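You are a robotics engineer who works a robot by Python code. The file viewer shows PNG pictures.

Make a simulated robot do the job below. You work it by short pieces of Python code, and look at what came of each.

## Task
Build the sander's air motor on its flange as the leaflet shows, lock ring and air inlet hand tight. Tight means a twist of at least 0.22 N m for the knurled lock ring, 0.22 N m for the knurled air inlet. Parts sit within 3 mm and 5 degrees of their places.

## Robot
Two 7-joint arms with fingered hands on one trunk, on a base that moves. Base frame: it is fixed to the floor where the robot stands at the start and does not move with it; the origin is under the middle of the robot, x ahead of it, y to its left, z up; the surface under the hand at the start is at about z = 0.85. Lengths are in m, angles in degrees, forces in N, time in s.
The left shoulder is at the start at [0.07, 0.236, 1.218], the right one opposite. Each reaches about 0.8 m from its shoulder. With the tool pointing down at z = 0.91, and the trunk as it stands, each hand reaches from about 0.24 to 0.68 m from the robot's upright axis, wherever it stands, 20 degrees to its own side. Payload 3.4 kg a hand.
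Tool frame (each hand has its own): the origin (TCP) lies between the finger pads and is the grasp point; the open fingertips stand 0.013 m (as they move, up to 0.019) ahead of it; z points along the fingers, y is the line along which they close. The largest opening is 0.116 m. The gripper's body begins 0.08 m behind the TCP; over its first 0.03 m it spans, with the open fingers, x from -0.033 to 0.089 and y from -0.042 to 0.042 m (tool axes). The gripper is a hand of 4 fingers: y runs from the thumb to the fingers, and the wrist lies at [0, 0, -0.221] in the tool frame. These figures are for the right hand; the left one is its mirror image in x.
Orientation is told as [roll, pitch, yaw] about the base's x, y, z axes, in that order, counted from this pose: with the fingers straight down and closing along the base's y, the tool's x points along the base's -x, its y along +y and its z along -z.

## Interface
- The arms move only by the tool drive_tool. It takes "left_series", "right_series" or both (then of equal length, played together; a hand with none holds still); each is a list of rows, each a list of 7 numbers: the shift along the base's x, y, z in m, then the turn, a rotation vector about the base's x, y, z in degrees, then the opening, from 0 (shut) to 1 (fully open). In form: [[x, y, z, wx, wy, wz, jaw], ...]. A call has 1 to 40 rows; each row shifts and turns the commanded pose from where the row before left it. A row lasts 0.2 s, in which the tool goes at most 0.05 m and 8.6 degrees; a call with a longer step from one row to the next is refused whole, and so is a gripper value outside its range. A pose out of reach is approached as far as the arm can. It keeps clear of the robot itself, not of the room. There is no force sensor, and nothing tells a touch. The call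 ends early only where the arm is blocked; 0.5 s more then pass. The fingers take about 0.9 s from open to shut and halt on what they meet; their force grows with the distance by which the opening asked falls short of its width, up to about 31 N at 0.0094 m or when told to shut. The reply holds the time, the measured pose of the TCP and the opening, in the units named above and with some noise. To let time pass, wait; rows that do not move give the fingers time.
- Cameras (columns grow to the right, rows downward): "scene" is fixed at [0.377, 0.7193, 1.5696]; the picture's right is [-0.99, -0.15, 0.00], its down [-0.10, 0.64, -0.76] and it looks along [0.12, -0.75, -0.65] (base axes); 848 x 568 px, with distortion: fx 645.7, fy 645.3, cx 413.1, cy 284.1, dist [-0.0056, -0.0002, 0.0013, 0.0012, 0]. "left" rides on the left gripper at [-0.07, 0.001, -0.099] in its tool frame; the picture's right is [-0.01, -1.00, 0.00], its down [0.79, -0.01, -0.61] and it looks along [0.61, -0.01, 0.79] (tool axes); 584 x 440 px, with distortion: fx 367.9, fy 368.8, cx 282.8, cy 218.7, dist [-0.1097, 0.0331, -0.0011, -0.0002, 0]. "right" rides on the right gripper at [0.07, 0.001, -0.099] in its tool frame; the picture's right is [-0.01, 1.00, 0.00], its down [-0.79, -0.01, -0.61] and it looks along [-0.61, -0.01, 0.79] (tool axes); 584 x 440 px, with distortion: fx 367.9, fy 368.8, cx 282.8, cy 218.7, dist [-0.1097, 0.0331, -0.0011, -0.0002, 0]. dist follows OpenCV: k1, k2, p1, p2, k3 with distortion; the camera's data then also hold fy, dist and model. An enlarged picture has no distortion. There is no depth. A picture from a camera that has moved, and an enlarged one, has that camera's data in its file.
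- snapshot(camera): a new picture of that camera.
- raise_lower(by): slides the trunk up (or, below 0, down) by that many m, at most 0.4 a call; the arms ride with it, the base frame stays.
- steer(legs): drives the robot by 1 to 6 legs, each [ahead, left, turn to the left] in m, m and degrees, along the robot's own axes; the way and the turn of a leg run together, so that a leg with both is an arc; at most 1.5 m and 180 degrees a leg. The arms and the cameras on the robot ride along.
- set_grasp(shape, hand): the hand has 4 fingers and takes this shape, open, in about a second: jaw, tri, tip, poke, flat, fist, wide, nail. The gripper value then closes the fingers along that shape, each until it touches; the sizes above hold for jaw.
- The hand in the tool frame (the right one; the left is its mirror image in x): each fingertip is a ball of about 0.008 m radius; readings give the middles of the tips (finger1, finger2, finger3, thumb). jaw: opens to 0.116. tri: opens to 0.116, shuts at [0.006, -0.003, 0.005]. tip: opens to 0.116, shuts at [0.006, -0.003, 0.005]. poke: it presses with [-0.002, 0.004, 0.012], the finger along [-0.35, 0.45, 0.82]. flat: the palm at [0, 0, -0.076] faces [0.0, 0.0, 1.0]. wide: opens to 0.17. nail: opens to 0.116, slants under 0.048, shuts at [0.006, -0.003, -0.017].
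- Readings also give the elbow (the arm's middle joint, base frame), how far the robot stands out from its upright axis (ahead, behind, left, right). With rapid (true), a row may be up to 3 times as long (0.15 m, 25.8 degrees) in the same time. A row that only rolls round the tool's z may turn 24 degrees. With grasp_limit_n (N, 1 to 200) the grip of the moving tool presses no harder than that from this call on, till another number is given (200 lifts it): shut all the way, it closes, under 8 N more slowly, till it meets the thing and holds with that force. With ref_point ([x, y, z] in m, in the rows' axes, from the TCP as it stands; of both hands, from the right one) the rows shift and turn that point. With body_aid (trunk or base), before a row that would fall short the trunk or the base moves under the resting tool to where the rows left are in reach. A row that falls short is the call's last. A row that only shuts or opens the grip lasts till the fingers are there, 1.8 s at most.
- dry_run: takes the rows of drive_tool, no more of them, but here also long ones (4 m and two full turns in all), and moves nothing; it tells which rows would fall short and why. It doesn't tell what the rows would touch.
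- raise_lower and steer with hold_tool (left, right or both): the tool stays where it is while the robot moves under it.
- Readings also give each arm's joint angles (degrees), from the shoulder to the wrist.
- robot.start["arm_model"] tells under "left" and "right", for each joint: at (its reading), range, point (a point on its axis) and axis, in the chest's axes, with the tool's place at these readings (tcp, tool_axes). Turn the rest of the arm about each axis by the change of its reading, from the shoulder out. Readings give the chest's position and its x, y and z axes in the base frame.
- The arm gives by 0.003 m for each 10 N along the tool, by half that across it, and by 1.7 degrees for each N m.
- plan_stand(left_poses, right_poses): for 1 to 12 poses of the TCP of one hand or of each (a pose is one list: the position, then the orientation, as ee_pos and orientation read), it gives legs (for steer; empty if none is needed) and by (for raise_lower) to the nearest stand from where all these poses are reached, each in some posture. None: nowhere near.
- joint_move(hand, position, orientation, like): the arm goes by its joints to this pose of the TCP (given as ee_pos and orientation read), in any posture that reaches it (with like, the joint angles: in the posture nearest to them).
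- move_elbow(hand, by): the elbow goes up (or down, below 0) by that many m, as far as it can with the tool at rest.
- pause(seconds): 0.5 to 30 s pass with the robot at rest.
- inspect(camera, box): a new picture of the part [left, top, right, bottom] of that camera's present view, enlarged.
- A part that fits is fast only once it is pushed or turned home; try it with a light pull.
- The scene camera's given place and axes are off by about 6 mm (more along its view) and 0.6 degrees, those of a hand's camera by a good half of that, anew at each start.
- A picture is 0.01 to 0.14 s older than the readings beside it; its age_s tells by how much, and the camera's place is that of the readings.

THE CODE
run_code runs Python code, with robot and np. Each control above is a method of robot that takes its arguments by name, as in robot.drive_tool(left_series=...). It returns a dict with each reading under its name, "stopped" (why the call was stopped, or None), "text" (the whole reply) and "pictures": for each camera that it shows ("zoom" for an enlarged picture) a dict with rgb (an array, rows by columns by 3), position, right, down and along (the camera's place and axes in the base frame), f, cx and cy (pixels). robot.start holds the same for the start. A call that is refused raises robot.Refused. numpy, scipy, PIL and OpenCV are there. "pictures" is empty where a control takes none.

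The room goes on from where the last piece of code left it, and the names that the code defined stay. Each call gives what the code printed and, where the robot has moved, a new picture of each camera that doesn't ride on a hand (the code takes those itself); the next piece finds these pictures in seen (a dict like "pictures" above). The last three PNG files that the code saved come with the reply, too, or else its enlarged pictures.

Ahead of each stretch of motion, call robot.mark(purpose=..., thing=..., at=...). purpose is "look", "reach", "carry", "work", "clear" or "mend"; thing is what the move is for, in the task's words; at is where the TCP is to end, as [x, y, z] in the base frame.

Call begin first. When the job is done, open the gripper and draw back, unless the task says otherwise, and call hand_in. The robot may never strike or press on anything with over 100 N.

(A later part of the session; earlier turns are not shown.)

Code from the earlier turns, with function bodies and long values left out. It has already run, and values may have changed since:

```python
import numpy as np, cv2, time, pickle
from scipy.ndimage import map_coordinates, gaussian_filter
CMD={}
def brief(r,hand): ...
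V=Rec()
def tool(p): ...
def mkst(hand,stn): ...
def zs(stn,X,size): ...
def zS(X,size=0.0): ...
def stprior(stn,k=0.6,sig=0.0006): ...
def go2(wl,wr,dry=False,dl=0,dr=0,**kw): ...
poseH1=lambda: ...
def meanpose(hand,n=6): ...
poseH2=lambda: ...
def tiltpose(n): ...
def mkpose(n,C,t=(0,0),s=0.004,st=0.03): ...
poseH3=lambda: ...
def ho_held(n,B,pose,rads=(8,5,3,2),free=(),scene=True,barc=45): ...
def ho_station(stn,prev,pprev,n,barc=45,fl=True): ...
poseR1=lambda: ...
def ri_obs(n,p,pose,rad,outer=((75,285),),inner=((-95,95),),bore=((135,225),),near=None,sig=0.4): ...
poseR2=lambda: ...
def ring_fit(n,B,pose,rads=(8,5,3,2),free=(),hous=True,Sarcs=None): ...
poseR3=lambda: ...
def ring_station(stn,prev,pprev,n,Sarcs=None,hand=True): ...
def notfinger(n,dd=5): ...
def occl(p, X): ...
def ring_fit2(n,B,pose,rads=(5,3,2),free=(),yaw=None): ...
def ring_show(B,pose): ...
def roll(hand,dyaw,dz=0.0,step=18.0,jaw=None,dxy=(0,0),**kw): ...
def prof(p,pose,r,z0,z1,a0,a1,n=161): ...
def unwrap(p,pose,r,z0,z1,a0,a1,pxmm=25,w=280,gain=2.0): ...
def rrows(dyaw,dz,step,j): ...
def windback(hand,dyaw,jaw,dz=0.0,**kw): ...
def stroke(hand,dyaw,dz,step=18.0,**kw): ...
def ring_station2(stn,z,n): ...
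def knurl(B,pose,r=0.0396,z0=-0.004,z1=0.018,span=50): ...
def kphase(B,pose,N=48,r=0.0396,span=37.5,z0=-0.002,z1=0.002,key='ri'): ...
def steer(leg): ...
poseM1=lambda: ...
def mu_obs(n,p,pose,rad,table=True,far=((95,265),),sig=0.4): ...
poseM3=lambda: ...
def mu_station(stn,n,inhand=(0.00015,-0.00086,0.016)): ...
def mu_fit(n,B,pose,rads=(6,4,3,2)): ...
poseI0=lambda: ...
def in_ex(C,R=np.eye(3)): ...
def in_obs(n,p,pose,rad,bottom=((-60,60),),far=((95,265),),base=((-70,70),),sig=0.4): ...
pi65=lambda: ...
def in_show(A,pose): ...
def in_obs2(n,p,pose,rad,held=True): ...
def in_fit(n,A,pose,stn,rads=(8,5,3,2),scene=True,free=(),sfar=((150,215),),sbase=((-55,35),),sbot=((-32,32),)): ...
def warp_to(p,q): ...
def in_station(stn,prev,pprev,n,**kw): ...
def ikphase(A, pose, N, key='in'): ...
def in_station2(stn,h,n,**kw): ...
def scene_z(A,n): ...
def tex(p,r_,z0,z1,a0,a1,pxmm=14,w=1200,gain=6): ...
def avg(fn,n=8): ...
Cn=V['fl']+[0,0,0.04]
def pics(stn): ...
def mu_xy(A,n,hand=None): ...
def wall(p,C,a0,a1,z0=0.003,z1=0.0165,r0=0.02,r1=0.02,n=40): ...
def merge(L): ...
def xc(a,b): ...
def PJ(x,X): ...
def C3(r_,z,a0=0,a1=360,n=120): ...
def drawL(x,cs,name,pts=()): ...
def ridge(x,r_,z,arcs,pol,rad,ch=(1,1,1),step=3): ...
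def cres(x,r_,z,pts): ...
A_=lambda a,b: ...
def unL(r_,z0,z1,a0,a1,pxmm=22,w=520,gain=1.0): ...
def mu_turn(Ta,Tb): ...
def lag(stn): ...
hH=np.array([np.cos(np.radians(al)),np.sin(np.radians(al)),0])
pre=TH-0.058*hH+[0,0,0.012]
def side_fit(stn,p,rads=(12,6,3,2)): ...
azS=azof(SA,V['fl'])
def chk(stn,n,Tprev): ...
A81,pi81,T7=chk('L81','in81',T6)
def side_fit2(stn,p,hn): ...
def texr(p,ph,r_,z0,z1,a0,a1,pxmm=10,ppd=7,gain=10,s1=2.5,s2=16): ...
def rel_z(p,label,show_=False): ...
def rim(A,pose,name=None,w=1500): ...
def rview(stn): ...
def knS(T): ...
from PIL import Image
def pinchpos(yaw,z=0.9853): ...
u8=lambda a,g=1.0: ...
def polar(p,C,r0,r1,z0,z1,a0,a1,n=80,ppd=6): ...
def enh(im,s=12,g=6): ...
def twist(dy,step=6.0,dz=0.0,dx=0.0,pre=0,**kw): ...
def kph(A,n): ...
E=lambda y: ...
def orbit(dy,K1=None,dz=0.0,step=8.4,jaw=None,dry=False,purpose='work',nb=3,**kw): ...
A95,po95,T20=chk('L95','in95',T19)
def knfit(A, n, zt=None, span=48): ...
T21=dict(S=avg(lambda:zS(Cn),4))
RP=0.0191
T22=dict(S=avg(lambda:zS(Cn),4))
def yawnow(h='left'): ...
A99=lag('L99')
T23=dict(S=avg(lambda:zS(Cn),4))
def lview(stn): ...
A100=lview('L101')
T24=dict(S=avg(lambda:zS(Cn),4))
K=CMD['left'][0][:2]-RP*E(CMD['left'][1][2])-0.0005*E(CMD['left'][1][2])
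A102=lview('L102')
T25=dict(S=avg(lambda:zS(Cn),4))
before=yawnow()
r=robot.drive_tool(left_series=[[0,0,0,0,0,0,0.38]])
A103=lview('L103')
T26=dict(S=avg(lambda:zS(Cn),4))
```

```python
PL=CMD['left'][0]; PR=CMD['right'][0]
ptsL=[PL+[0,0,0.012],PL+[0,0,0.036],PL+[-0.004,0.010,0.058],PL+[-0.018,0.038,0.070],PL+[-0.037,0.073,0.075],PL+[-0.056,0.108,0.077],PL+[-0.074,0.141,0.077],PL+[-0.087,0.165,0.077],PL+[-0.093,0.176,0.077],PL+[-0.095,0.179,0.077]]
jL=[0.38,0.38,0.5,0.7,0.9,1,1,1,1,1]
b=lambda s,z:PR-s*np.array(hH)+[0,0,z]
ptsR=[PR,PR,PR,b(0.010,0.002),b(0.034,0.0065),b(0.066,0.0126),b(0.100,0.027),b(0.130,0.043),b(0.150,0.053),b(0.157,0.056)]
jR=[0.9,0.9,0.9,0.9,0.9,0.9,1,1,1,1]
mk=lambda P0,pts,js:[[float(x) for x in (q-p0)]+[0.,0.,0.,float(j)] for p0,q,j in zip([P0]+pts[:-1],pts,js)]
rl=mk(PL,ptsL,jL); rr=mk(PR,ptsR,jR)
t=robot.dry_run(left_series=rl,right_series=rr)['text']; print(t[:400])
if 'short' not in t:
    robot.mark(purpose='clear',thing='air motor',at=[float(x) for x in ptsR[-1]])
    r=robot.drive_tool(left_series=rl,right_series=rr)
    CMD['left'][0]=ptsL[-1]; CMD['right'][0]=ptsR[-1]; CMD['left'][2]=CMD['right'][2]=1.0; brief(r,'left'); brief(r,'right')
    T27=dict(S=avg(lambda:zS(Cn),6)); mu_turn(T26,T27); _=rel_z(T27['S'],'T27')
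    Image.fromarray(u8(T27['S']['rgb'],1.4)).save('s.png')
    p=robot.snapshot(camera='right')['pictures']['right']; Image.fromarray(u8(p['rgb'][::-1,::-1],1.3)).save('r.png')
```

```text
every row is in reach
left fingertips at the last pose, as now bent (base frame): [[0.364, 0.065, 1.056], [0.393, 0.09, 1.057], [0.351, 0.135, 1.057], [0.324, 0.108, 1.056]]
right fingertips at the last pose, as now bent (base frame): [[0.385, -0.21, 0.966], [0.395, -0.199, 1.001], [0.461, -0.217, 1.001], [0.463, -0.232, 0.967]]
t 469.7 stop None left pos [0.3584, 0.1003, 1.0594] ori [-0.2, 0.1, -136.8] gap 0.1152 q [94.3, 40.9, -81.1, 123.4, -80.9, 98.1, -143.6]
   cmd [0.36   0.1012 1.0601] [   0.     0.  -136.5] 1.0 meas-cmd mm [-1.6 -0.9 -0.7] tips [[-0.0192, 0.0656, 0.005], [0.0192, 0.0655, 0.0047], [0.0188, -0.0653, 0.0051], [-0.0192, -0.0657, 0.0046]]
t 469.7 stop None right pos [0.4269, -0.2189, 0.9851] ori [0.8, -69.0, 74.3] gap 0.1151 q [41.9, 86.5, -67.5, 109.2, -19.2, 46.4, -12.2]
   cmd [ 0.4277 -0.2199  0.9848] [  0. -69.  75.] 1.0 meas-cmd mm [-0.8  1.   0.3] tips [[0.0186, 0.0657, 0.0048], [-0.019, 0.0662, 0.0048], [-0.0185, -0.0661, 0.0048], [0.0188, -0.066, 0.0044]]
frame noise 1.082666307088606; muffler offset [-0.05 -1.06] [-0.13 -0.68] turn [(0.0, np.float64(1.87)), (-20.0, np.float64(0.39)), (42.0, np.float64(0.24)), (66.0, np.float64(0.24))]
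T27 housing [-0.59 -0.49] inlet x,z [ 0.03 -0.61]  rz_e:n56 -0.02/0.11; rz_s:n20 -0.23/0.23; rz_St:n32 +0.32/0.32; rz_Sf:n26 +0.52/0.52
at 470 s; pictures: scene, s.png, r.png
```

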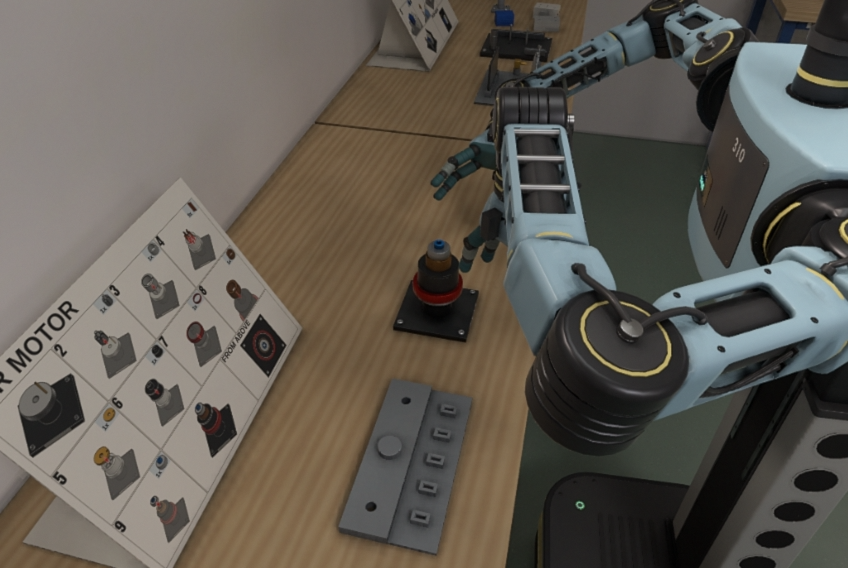

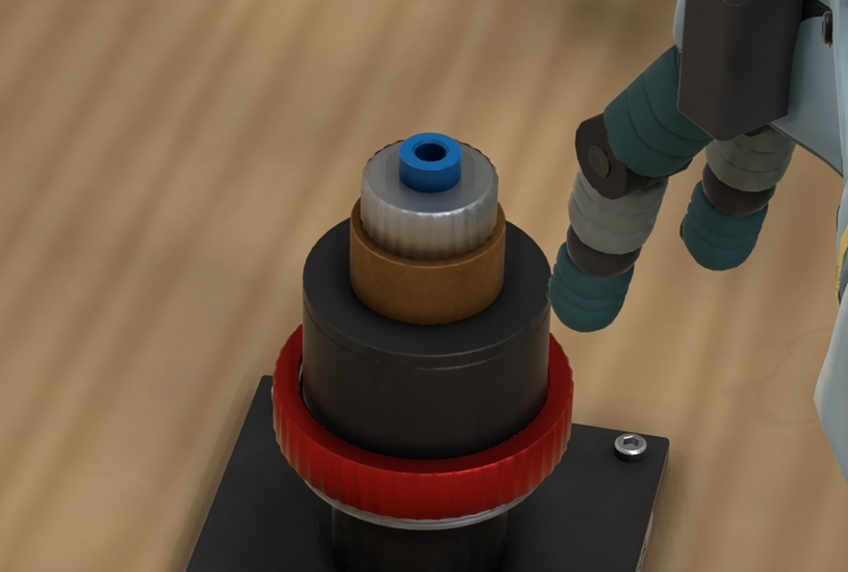

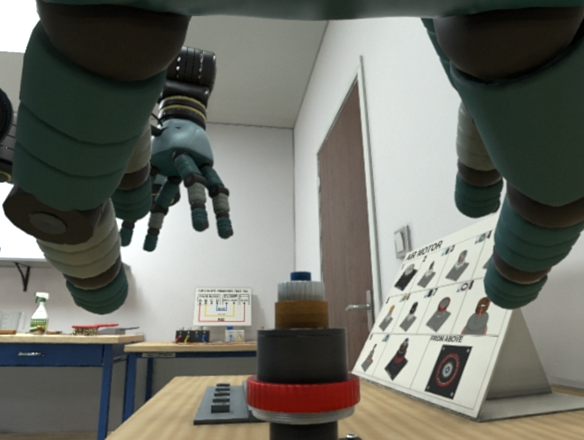

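```python
rp=lambda:(np.r_[V['fl'][:2],V['fl'][2]],np.eye(3))
ims=[]; prof={}
for n in('T1','T4','T7','T14','T27'):
    im=unwrap(globals()[n]['S'],rp,0.0396,-0.010,0.012,azS-62,azS+62,pxmm=6,w=1240,gain=2.2); ims.append(im)
    s=im[40:95,40:,0].astype(float).mean(0); s=s-gaussian_filter(s,40); a=np.radians(np.linspace(-62,62,1240)[40:]); f=(s*np.exp(1j*48*a)).mean()
    print(n,'ring knurl phase %.2f deg, strength %.2f'%(np.degrees(np.angle(f))/48,abs(f)))
Image.fromarray(np.vstack(ims)).save('r.png')
z1=robot.inspect(camera='scene',box=[130,370,290,550])['pictures']['zoom']['rgb']
z2=avg(lambda:zs(('RF' if mkst('right','RF') is not None and (stprior('RF',0.0,0.002) or True) else 'RF'),V['fl']+[0,0,0.035],0.13),3)['rgb']
h=520; rs=lambda im:cv2.resize(u8(im,1.3),(int(im.shape[1]*h/im.shape[0]),h))
Image.fromarray(np.hstack([rs(z1),rs(z2[::-1,::-1])])).save('l.png')
Image.fromarray(np.hstack([robot.start['pictures']['scene']['rgb'],robot.snapshot(camera='scene')['pictures']['scene']['rgb']])).save('s.png')
```

```text
T1 ring knurl phase -0.30 deg, strength 1.14
T4 ring knurl phase -0.34 deg, strength 1.12
T7 ring knurl phase -0.48 deg, strength 1.26
T14 ring knurl phase 1.08 deg, strength 1.09
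T27 ring knurl phase 1.50 deg, strength 0.89
frame noise 3.0319607400965136;
at 470 s; pictures: r.png, l.png, s.png
```

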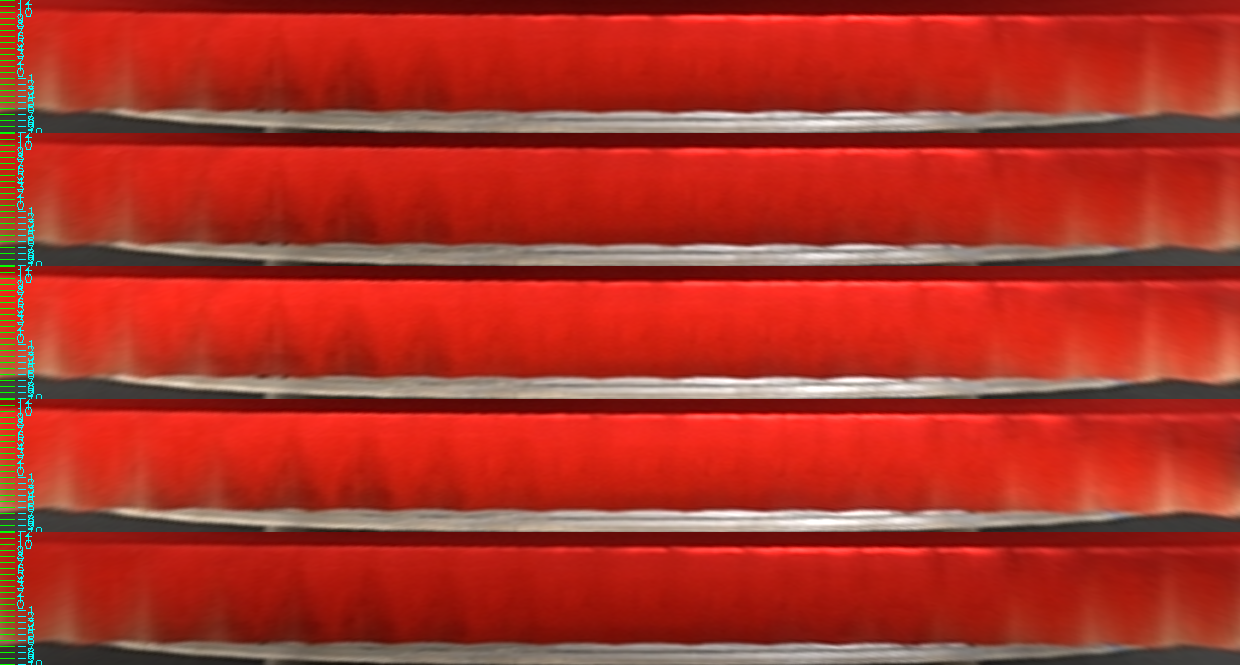

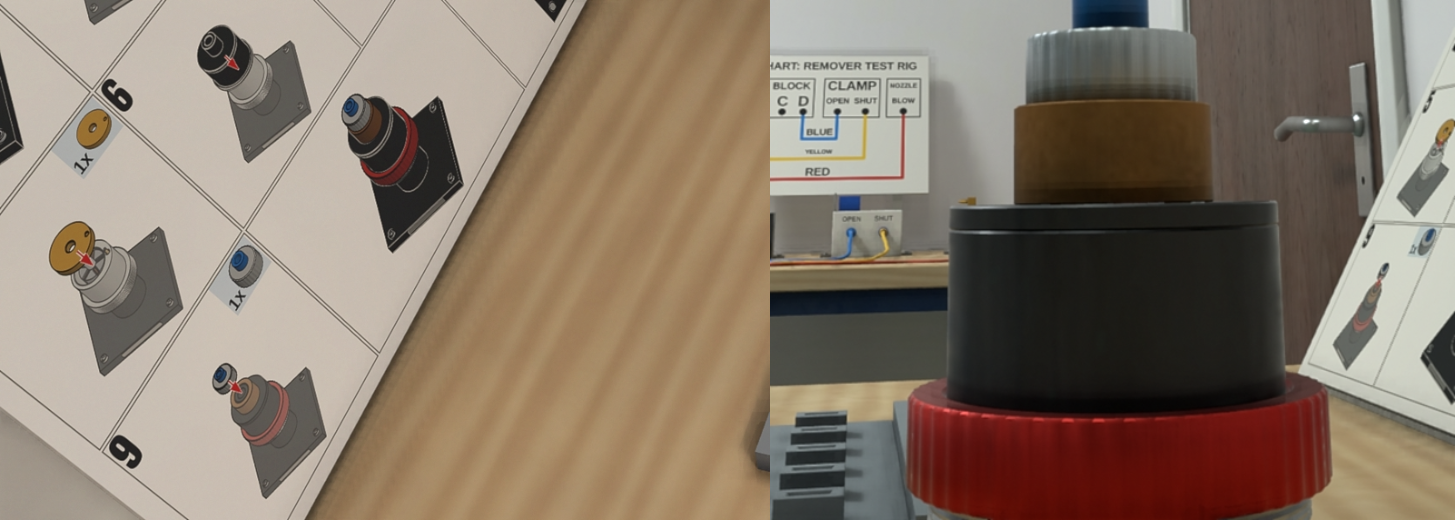

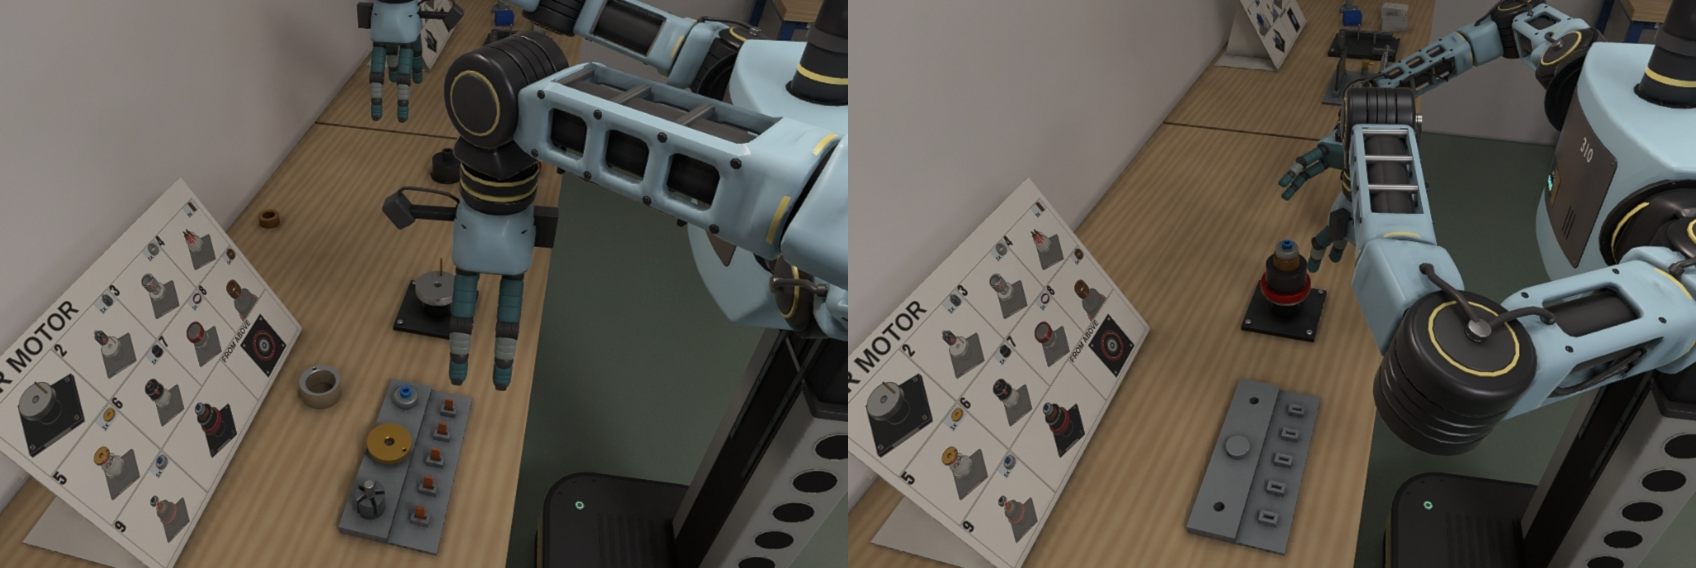

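```python
ims=[]
def ringprof(p):
    a=np.arange(azS-62,azS+62,0.1); im=polar(p,np.r_[V['fl'][:2],V['fl'][2]],0.0396,0.0396,0.009,-0.009,azS-62,azS+62,n=90,ppd=10)
    return im
ref=None
for k in range(1,28):
    T=globals().get('T%d'%k)
    if not(isinstance(T,dict) and 'S' in T): continue
    im=ringprof(T['S']); s=np.log(im[35:70].sum(2)+5).mean(0); s=gaussian_filter(s,2)-gaussian_filter(s,30); n_=len(s); a=np.radians(np.arange(n_)*0.1-62)
    out=[]
    for lo,hi in((25,400),(860,1160)):
        f=(s[lo:hi]*np.hanning(hi-lo)*np.exp(1j*48*a[lo:hi])).sum(); out.append(np.degrees(np.angle(f))/48)
    print('T%d'%k,np.round(out,2),end=' | ')
    x=np.ascontiguousarray(u8(im[20:85],2.2)); cv2.putText(x,'T%d'%k,(560,25),0,0.6,(255,255,255),1); ims.append(x)
Image.fromarray(np.vstack(ims[4:16])).save('r.png'); Image.fromarray(np.vstack(ims[16:])).save('l.png')
```

```text
T1 [2.45 0.78] | T2 [2.45 0.77] | T3 [2.4  0.81] | T4 [2.45 0.78] | T5 [2.4  0.77] | T6 [2.39 0.78] | T7 [2.38 0.76] | T8 [3.1  1.51] | T9 [3.11 1.54] | T10 [2.38 0.72] | T11 [2.28 0.73] | T12 [2.39 0.76] | T13 [2.58 0.99] | T14 [3.61 2.19] | T15 [3.58 2.19] | T16 [3.61 2.17] | T17 [-3.56  2.37] | T18 [-3.6   2.38] | T19 [-3.52  2.36] | T20 [-3.58  2.39] | T21 [-3.53  2.41] | T22 [-3.57  2.35] | T23 [-3.59  2.35] | T24 [-3.49  2.4 ] | T25 [-3.55  2.36] | T26 [-3.52  2.42] | T27 [-3.45  2.37] |
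at 470 s; pictures: r.png, l.png
```

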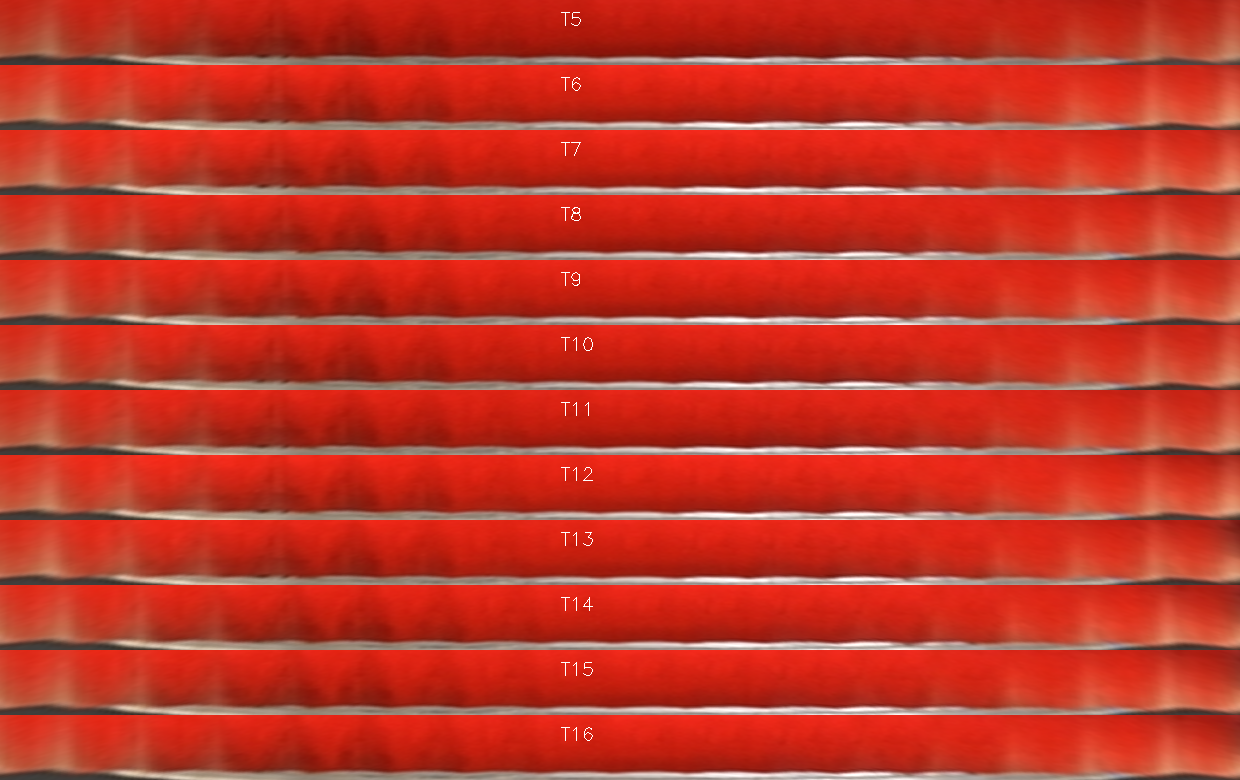

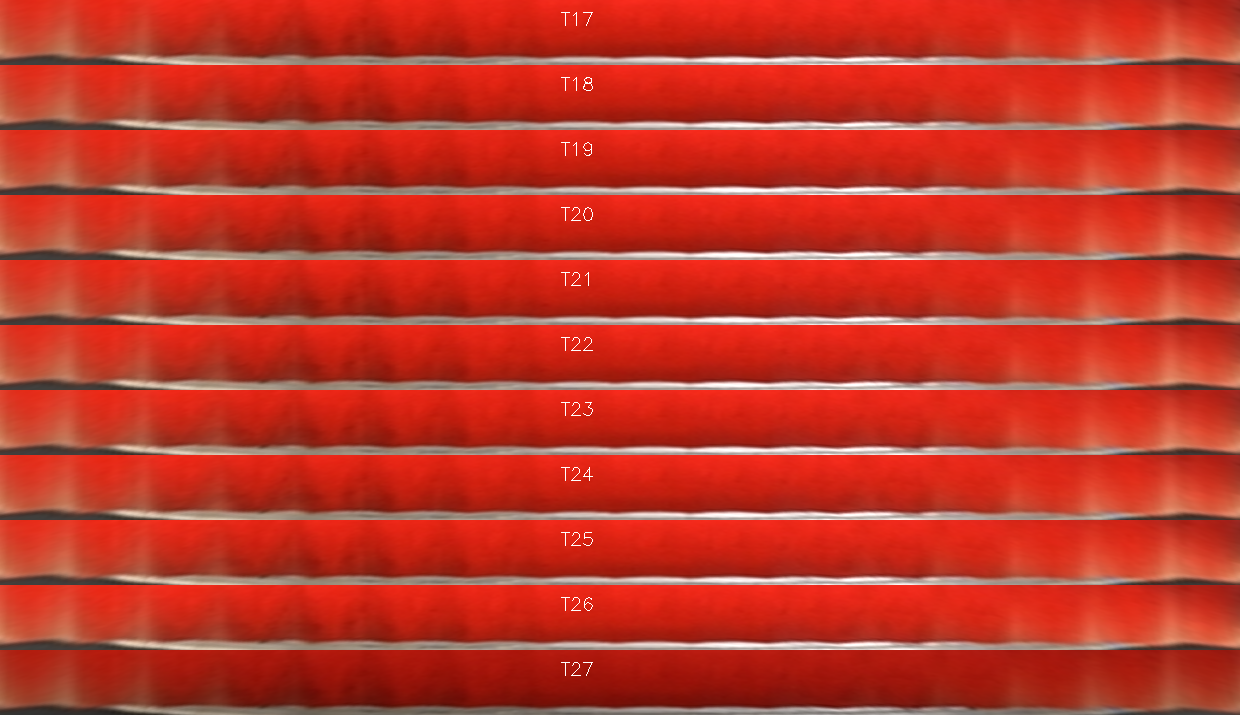

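```python
def rphase(p):
    im=ringprof(p); s=np.log(im[35:70].sum(2)+5).mean(0); s=gaussian_filter(s,2)-gaussian_filter(s,30); a=np.radians(np.arange(len(s))*0.1-62); out=[]
    for (lo,hi),z in zip(((25,400),(860,1160)),(2.42,0.77)):
        f=(s[lo:hi]*np.hanning(hi-lo)*np.exp(1j*48*a[lo:hi])).sum(); out.append((np.degrees(np.angle(f))/48-z+3.75)%7.5-3.75)
    return np.round(out,2)
PH=np.array([0.4684,-0.0682,0.9288]); b=lambda s,z:PH-s*np.array(hH)+[0,0,z]
pts=[b(0.146,0.051),b(0.120,0.037),b(0.090,0.022),b(0.060,0.0115),b(0.032,0.006),b(0.011,0.002),b(0.002,0.0004),PH]
js=[0.95,0.9,0.85,0.82,0.8,0.8,0.8,0.8]
rr=mk(CMD['right'][0],pts,js)+[[0,0,0,0,0,0,0.0]]
t=robot.dry_run(right_series=rr+[[0,0,0,0,0,-6,0.0]]*2)['text']; print(t[:200])
if 'short' not in t:
    robot.mark(purpose='mend',thing='lock ring',at=[float(x) for x in PH])
    r=robot.drive_tool(right_series=rr,grasp_limit_n=14); CMD['right'][0]=PH.copy(); CMD['right'][2]=0.0; brief(r,'right'); print(yawnow('right'))
    T28=dict(S=avg(lambda:zS(Cn),4)); print('ring phase',rphase(T27['S']),rphase(T28['S'])); mu_turn(T27,T28); print(yawnow('right'))
    Image.fromarray(u8(T28['S']['rgb'],1.4)).save('s.png')
    p=robot.snapshot(camera='right')['pictures']['right']; Image.fromarray(u8(p['rgb'][::-1,::-1],1.3)).save('r.png')
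```

```text
every row is in reach
right fingertips at the last pose, as now bent (base frame): [[0.407, -0.039, 0.91], [0.413, -0.027, 0.945], [0.531, -0.087, 0.945], [0.524, -0.1, 0.91]]
t 473.0 stop None right pos [0.4664, -0.0652, 0.9297] ori [0.6, -69.0, 74.5] gap 0.0694 q [49.5, 59.7, -78.4, 104.6, -38.1, 26.5, 2.9]
   cmd [ 0.4684 -0.0682  0.9288] [  0. -69.  75.] 0.0 meas-cmd mm [-2.   3.   0.9] tips [[0.019, 0.0463, 0.0044], [-0.0189, 0.038, 0.0053], [-0.0192, -0.0379, 0.0052], [0.0194, -0.0463, 0.0037]]
(array([ 0.308,  0.062, -0.298]), array([-0.14,  2.55,  0.54]))
frame noise 1.0820826680619353; ring phase [1.63 1.6 ] [1.61 1.58]
muffler offset [-0.13 -0.68] [-0.13 -0.63] turn [(0.0, np.float64(2.54)), (-41.0, np.float64(0.29)), (41.0, np.float64(0.27)), (-101.0, np.float64(0.25))]
(array([ 0.308,  0.062, -0.298]), array([-0.14,  2.55,  0.54]))
at 473 s; pictures: scene, s.png, r.png
```

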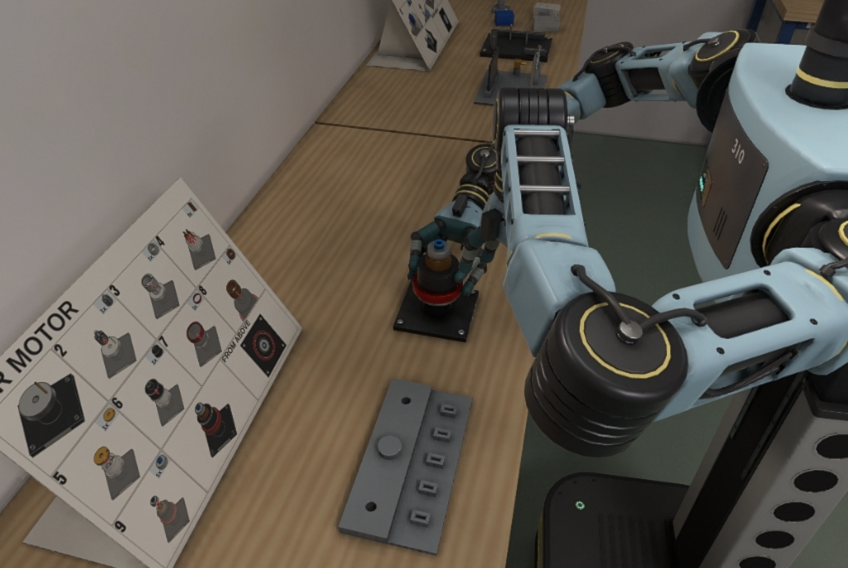

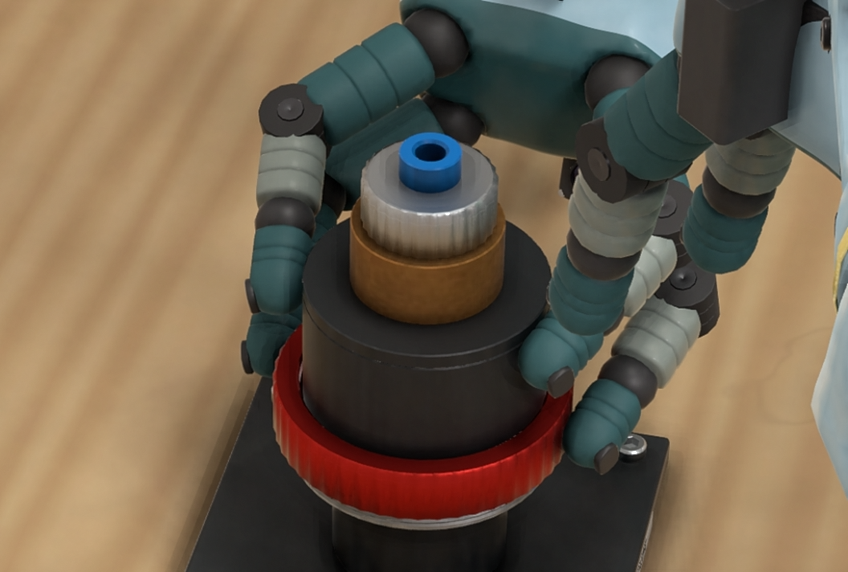

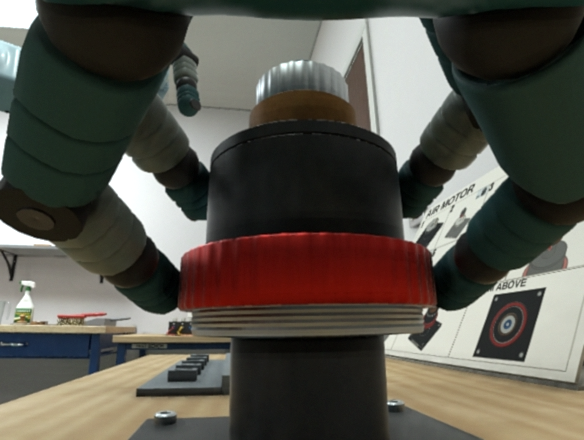

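```python
robot.mark(purpose='work',thing='lock ring',at=[float(x) for x in PH])
r=roll('right',-6,step=6); print(yawnow('right'))
T29=dict(S=avg(lambda:zS(Cn),4)); print('ring phase',rphase(T29['S'])); mu_turn(T28,T29); print(yawnow('right'))
Image.fromarray(np.hstack([u8(T28['S']['rgb'],1.4),u8(T29['S']['rgb'],1.4)])).save('s.png')
Image.fromarray(np.vstack([u8(ringprof(T['S']),2.2) for T in(T7,T27,T28,T29)])).save('r.png')
```

```text
t 474.2 stop None right pos [0.4663, -0.065, 0.9297] ori [0.9, -68.6, 69.2] gap 0.0655 q [49.9, 61.5, -80.5, 108.8, -39.9, 19.1, 6.4]
   cmd [ 0.4684 -0.0682  0.9288] [  0. -69.  69.] 0.0 meas-cmd mm [-2.1  3.2  0.9] tips [[0.0192, 0.0437, 0.0047], [-0.0188, 0.036, 0.0041], [-0.0187, -0.0359, 0.0048], [0.0188, -0.0435, 0.0043]]
(array([0.842, 0.351, 0.373]), array([-0.06,  3.21,  2.36]))
frame noise 1.0815088567928777; ring phase [-0.05 -0.05]
muffler offset [-0.13 -0.63] [ 0.26 -1.06] turn [(-4.5, np.float64(2.26)), (37.0, np.float64(0.25)), (-79.5, np.float64(0.2)), (-46.0, np.float64(0.2))]
(array([0.842, 0.351, 0.373]), array([-0.06,  3.21,  2.36]))
at 474 s; pictures: scene, s.png, r.png
```

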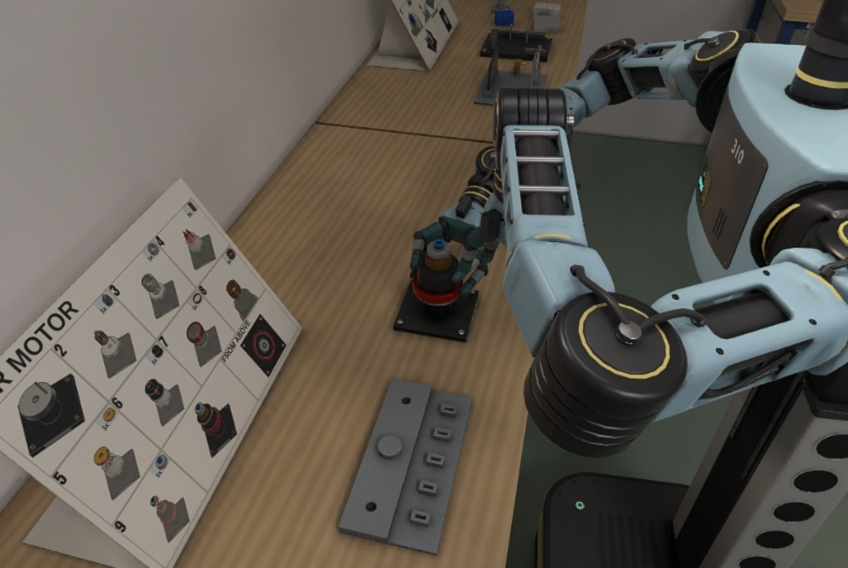

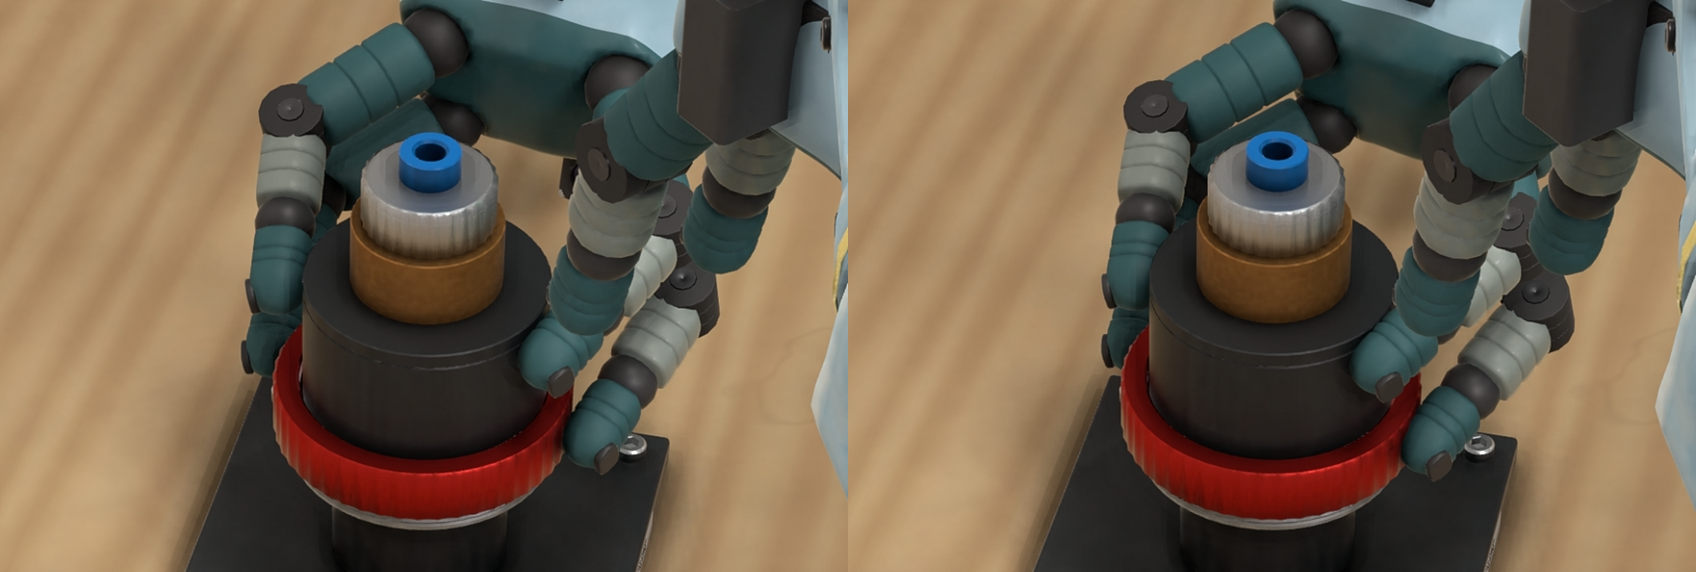

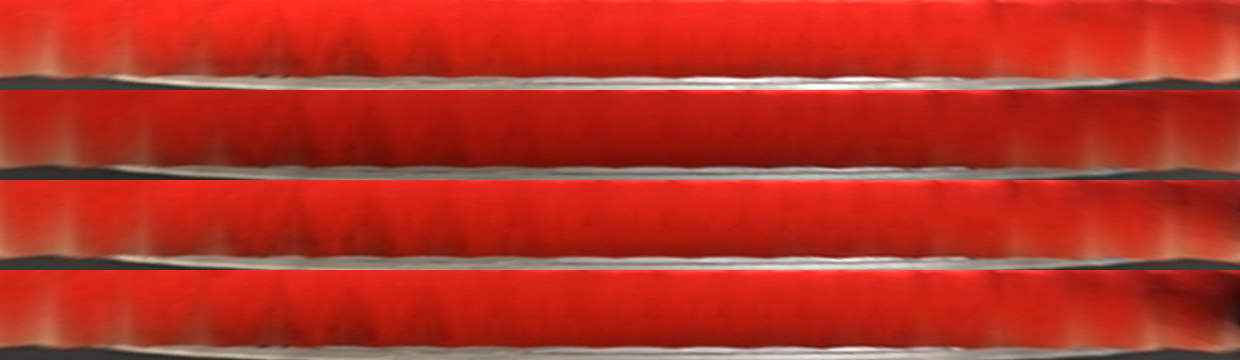

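```python
r=roll('right',-4,step=6); print(yawnow('right'))
T30=dict(S=avg(lambda:zS(Cn),4)); print('ring phase',rphase(T30['S'])); mu_turn(T29,T30); print(yawnow('right'))
Image.fromarray(np.hstack([u8(T29['S']['rgb'],1.4),u8(T30['S']['rgb'],1.4)])).save('s.png')
Image.fromarray(np.vstack([u8(ringprof(T['S']),2.2) for T in(T7,T28,T29,T30)])).save('r.png')
```

```text
t 474.9 stop None right pos [0.4661, -0.065, 0.9298] ori [0.6, -68.7, 66.1] gap 0.0655 q [50.4, 62.5, -82.4, 111.4, -41.0, 13.6, 8.5]
   cmd [ 0.4684 -0.0682  0.9288] [  0. -69.  65.] 0.0 meas-cmd mm [-2.3  3.2  1. ] tips [[0.0192, 0.0437, 0.0047], [-0.0188, 0.036, 0.0041], [-0.0187, -0.0359, 0.0048], [0.0167, -0.0442, 0.0044]]
(array([0.741, 0.355, 1.025]), array([-1.63,  2.35,  0.64]))
frame noise 1.0826092980866275; ring phase [-0.09 -0.06]
muffler offset [ 0.26 -1.06] [ 0.21 -1.14] turn [(-3.0, np.float64(2.59)), (38.5, np.float64(0.27)), (-44.5, np.float64(0.23)), (-106.0, np.float64(0.16))]
(array([0.741, 0.355, 1.025]), array([-1.63,  2.35,  0.64]))
at 475 s; pictures: scene, s.png, r.png
```

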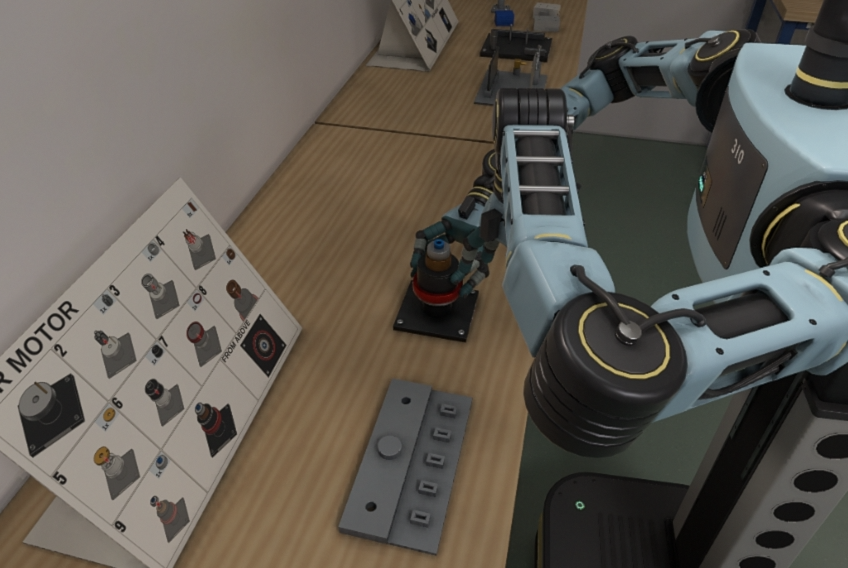

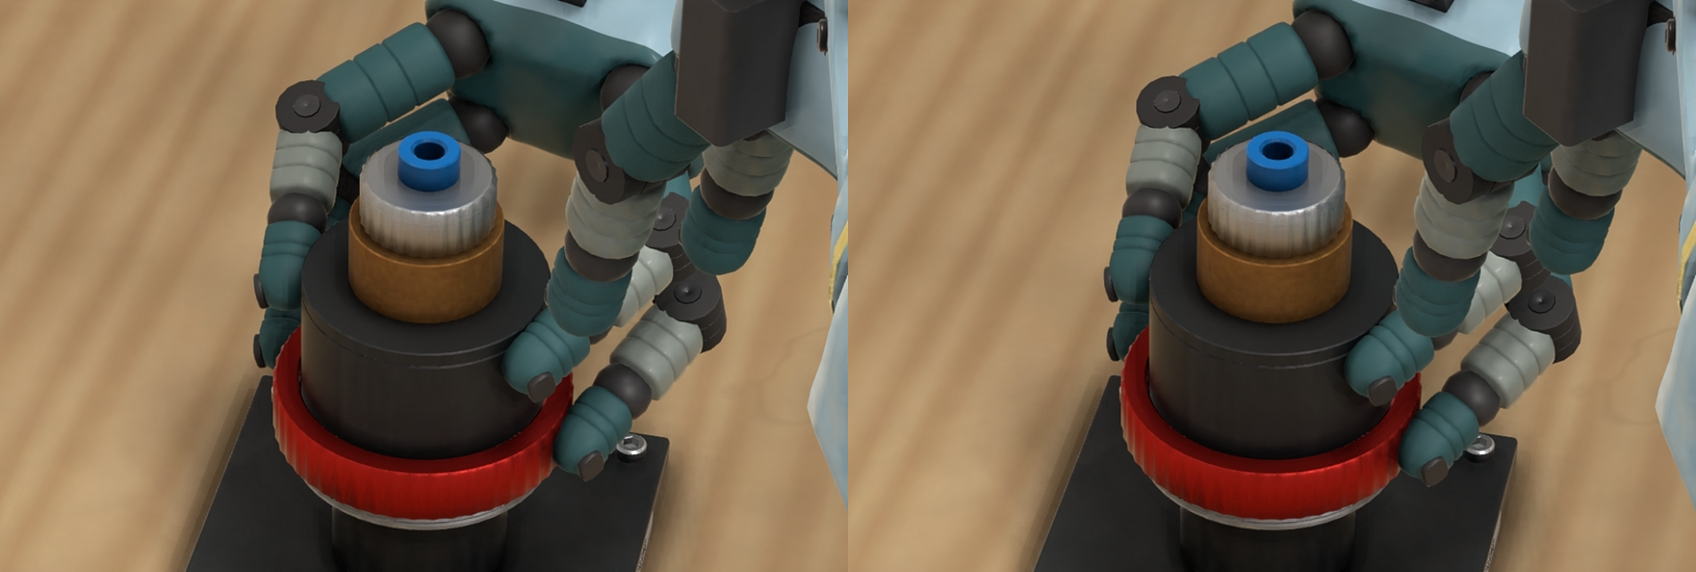

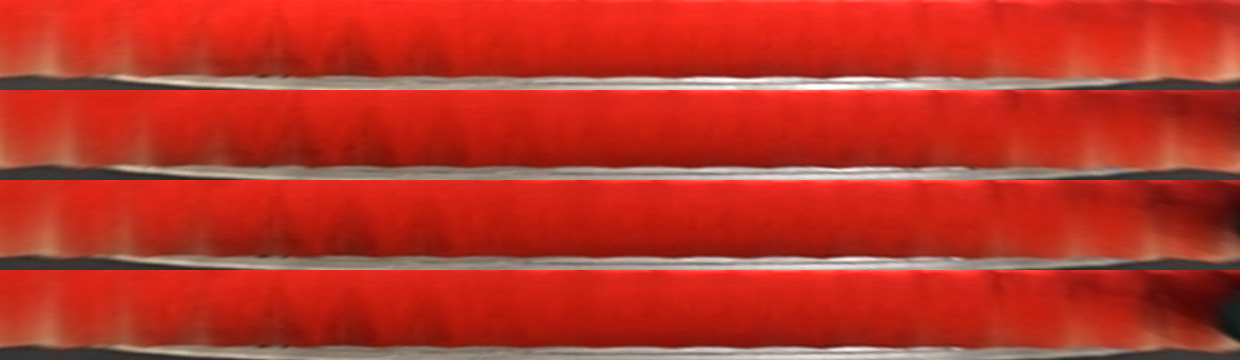

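```python
h2=np.r_[E(66),0.0]; PR=CMD['right'][0].copy(); b=lambda s,z:PR-s*h2+[0,0,z]
pts=[PR,b(0.010,0.002),b(0.034,0.0065),b(0.066,0.0126),b(0.100,0.027),b(0.130,0.043),b(0.150,0.053),b(0.157,0.056)]
rr=mk(PR,pts,[0.9,0.9,0.9,0.9,1,1,1,1])
t=robot.dry_run(right_series=rr)['text']; print(t[:120])
if 'short' not in t:
    robot.mark(purpose='clear',thing='lock ring',at=[float(x) for x in pts[-1]])
    r=robot.drive_tool(right_series=rr); CMD['right'][0]=pts[-1]; CMD['right'][2]=1.0; brief(r,'right'); print(yawnow('right'))
    T31=dict(S=avg(lambda:zS(Cn),6)); print('ring phase',rphase(T31['S'])); mu_turn(T30,T31); _=rel_z(T31['S'],'T31')
    Image.fromarray(u8(T31['S']['rgb'],1.4)).save('s.png')
    Image.fromarray(np.vstack([knS(T) for T in(T26,T27,T28,T29,T30,T31)])).save('l.png')
    p=robot.snapshot(camera='right')['pictures']['right']; Image.fromarray(u8(p['rgb'][::-1,::-1],1.3)).save('r.png')
```

```text
every row is in reach
right fingertips at the last pose, as now bent (base frame): [[0.362, -0.195, 0.966], [0.375, -0.1
t 477.9 stop None right pos [0.4019, -0.2098, 0.9863] ori [0.9, -69.1, 64.5] gap 0.1154 q [29.6, 96.3, -62.4, 122.7, -4.8, 31.3, -23.8]
   cmd [ 0.4045 -0.2116  0.9848] [  0. -69.  65.] 1.0 meas-cmd mm [-2.6  1.8  1.5] tips [[0.0192, 0.0663, 0.0041], [-0.0193, 0.0661, 0.0049], [-0.0185, -0.066, 0.005], [0.0189, -0.0657, 0.0053]]
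(array([ 0.75 ,  0.014, -0.497]), array([-0.22,  2.33,  1.34]))
frame noise 1.081216222378134; ring phase [ 0.1  -0.01]
muffler offset [ 0.21 -1.14] [ 0.36 -0.9 ] turn [(-0.5, np.float64(2.63)), (41.0, np.float64(0.3)), (-69.0, np.float64(0.24)), (-42.0, np.float64(0.22))]
T31 housing [-0.17 -0.65] inlet x,z [ 0.03 -0.59]  rz_e:n56 -0.01/0.06; rz_s:n20 -0.09/0.15; rz_St:n32 +0.39/0.39; rz_Sf:n26 +0.55/0.55
at 478 s; pictures: scene, s.png, l.png, r.png
```

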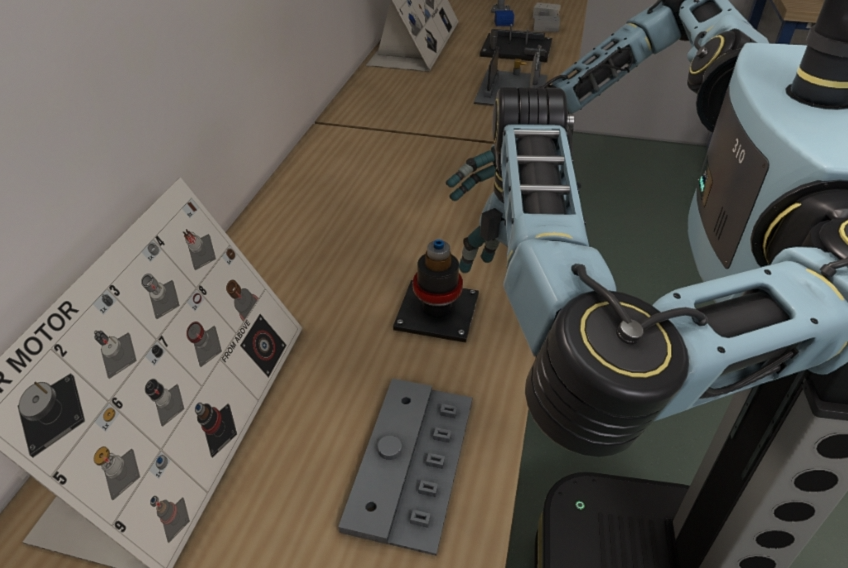

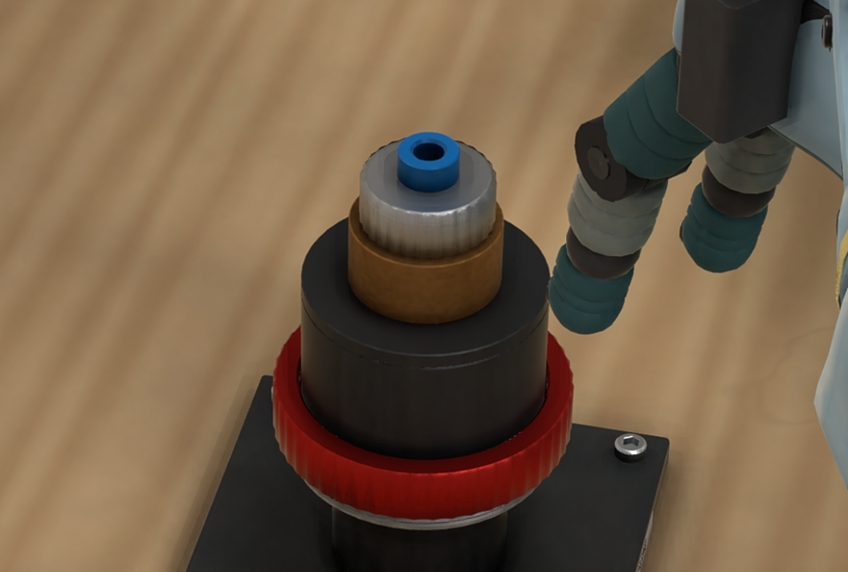

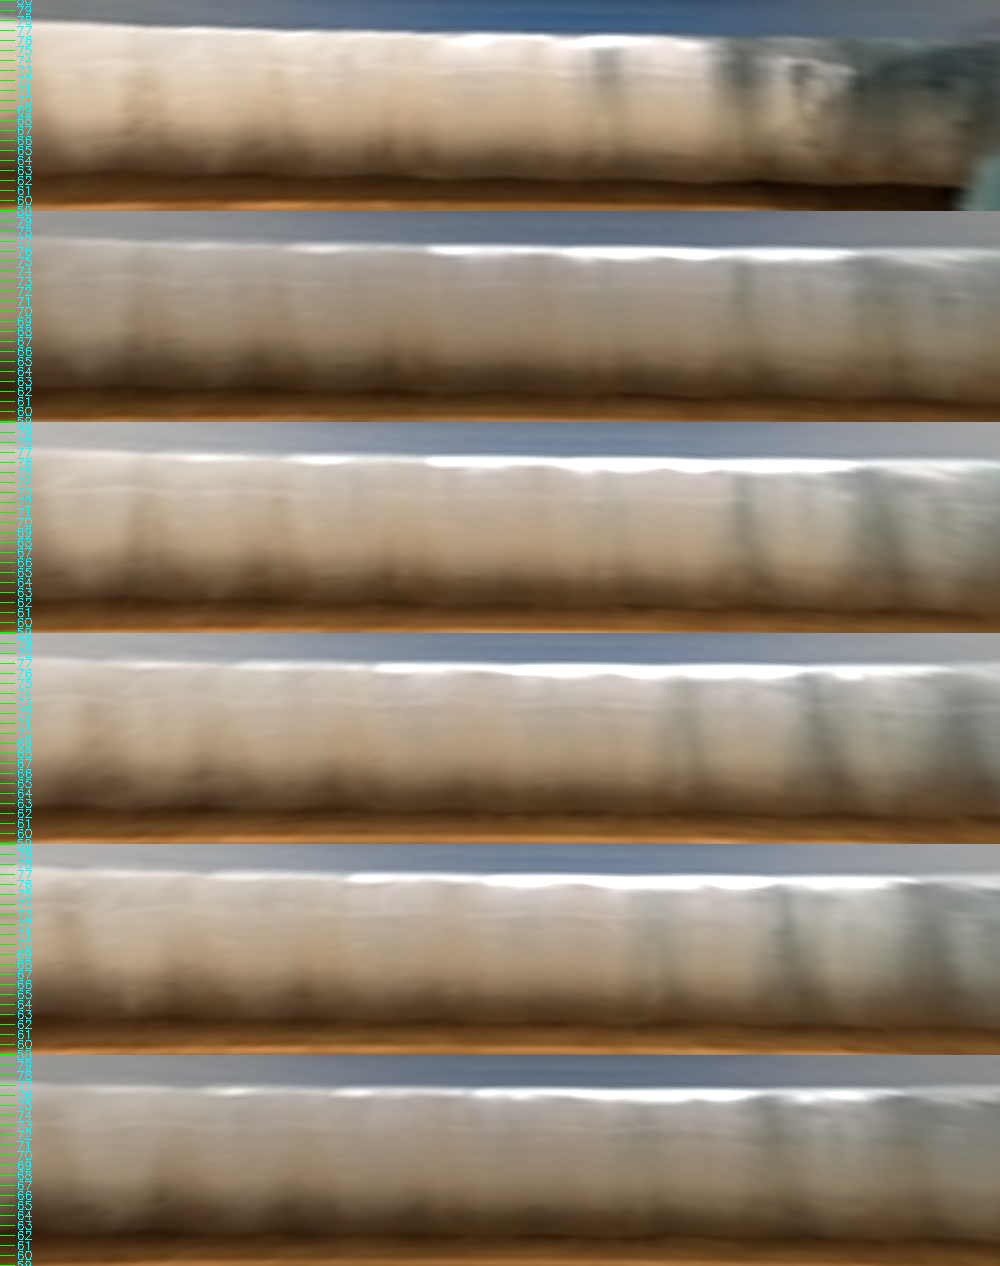

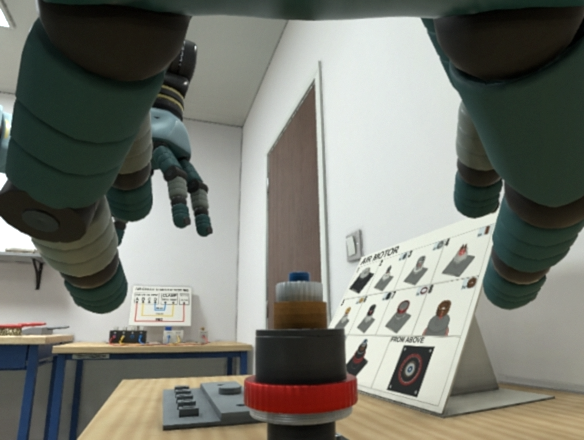

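Request:
hand_in()

```text
Handed in.
```

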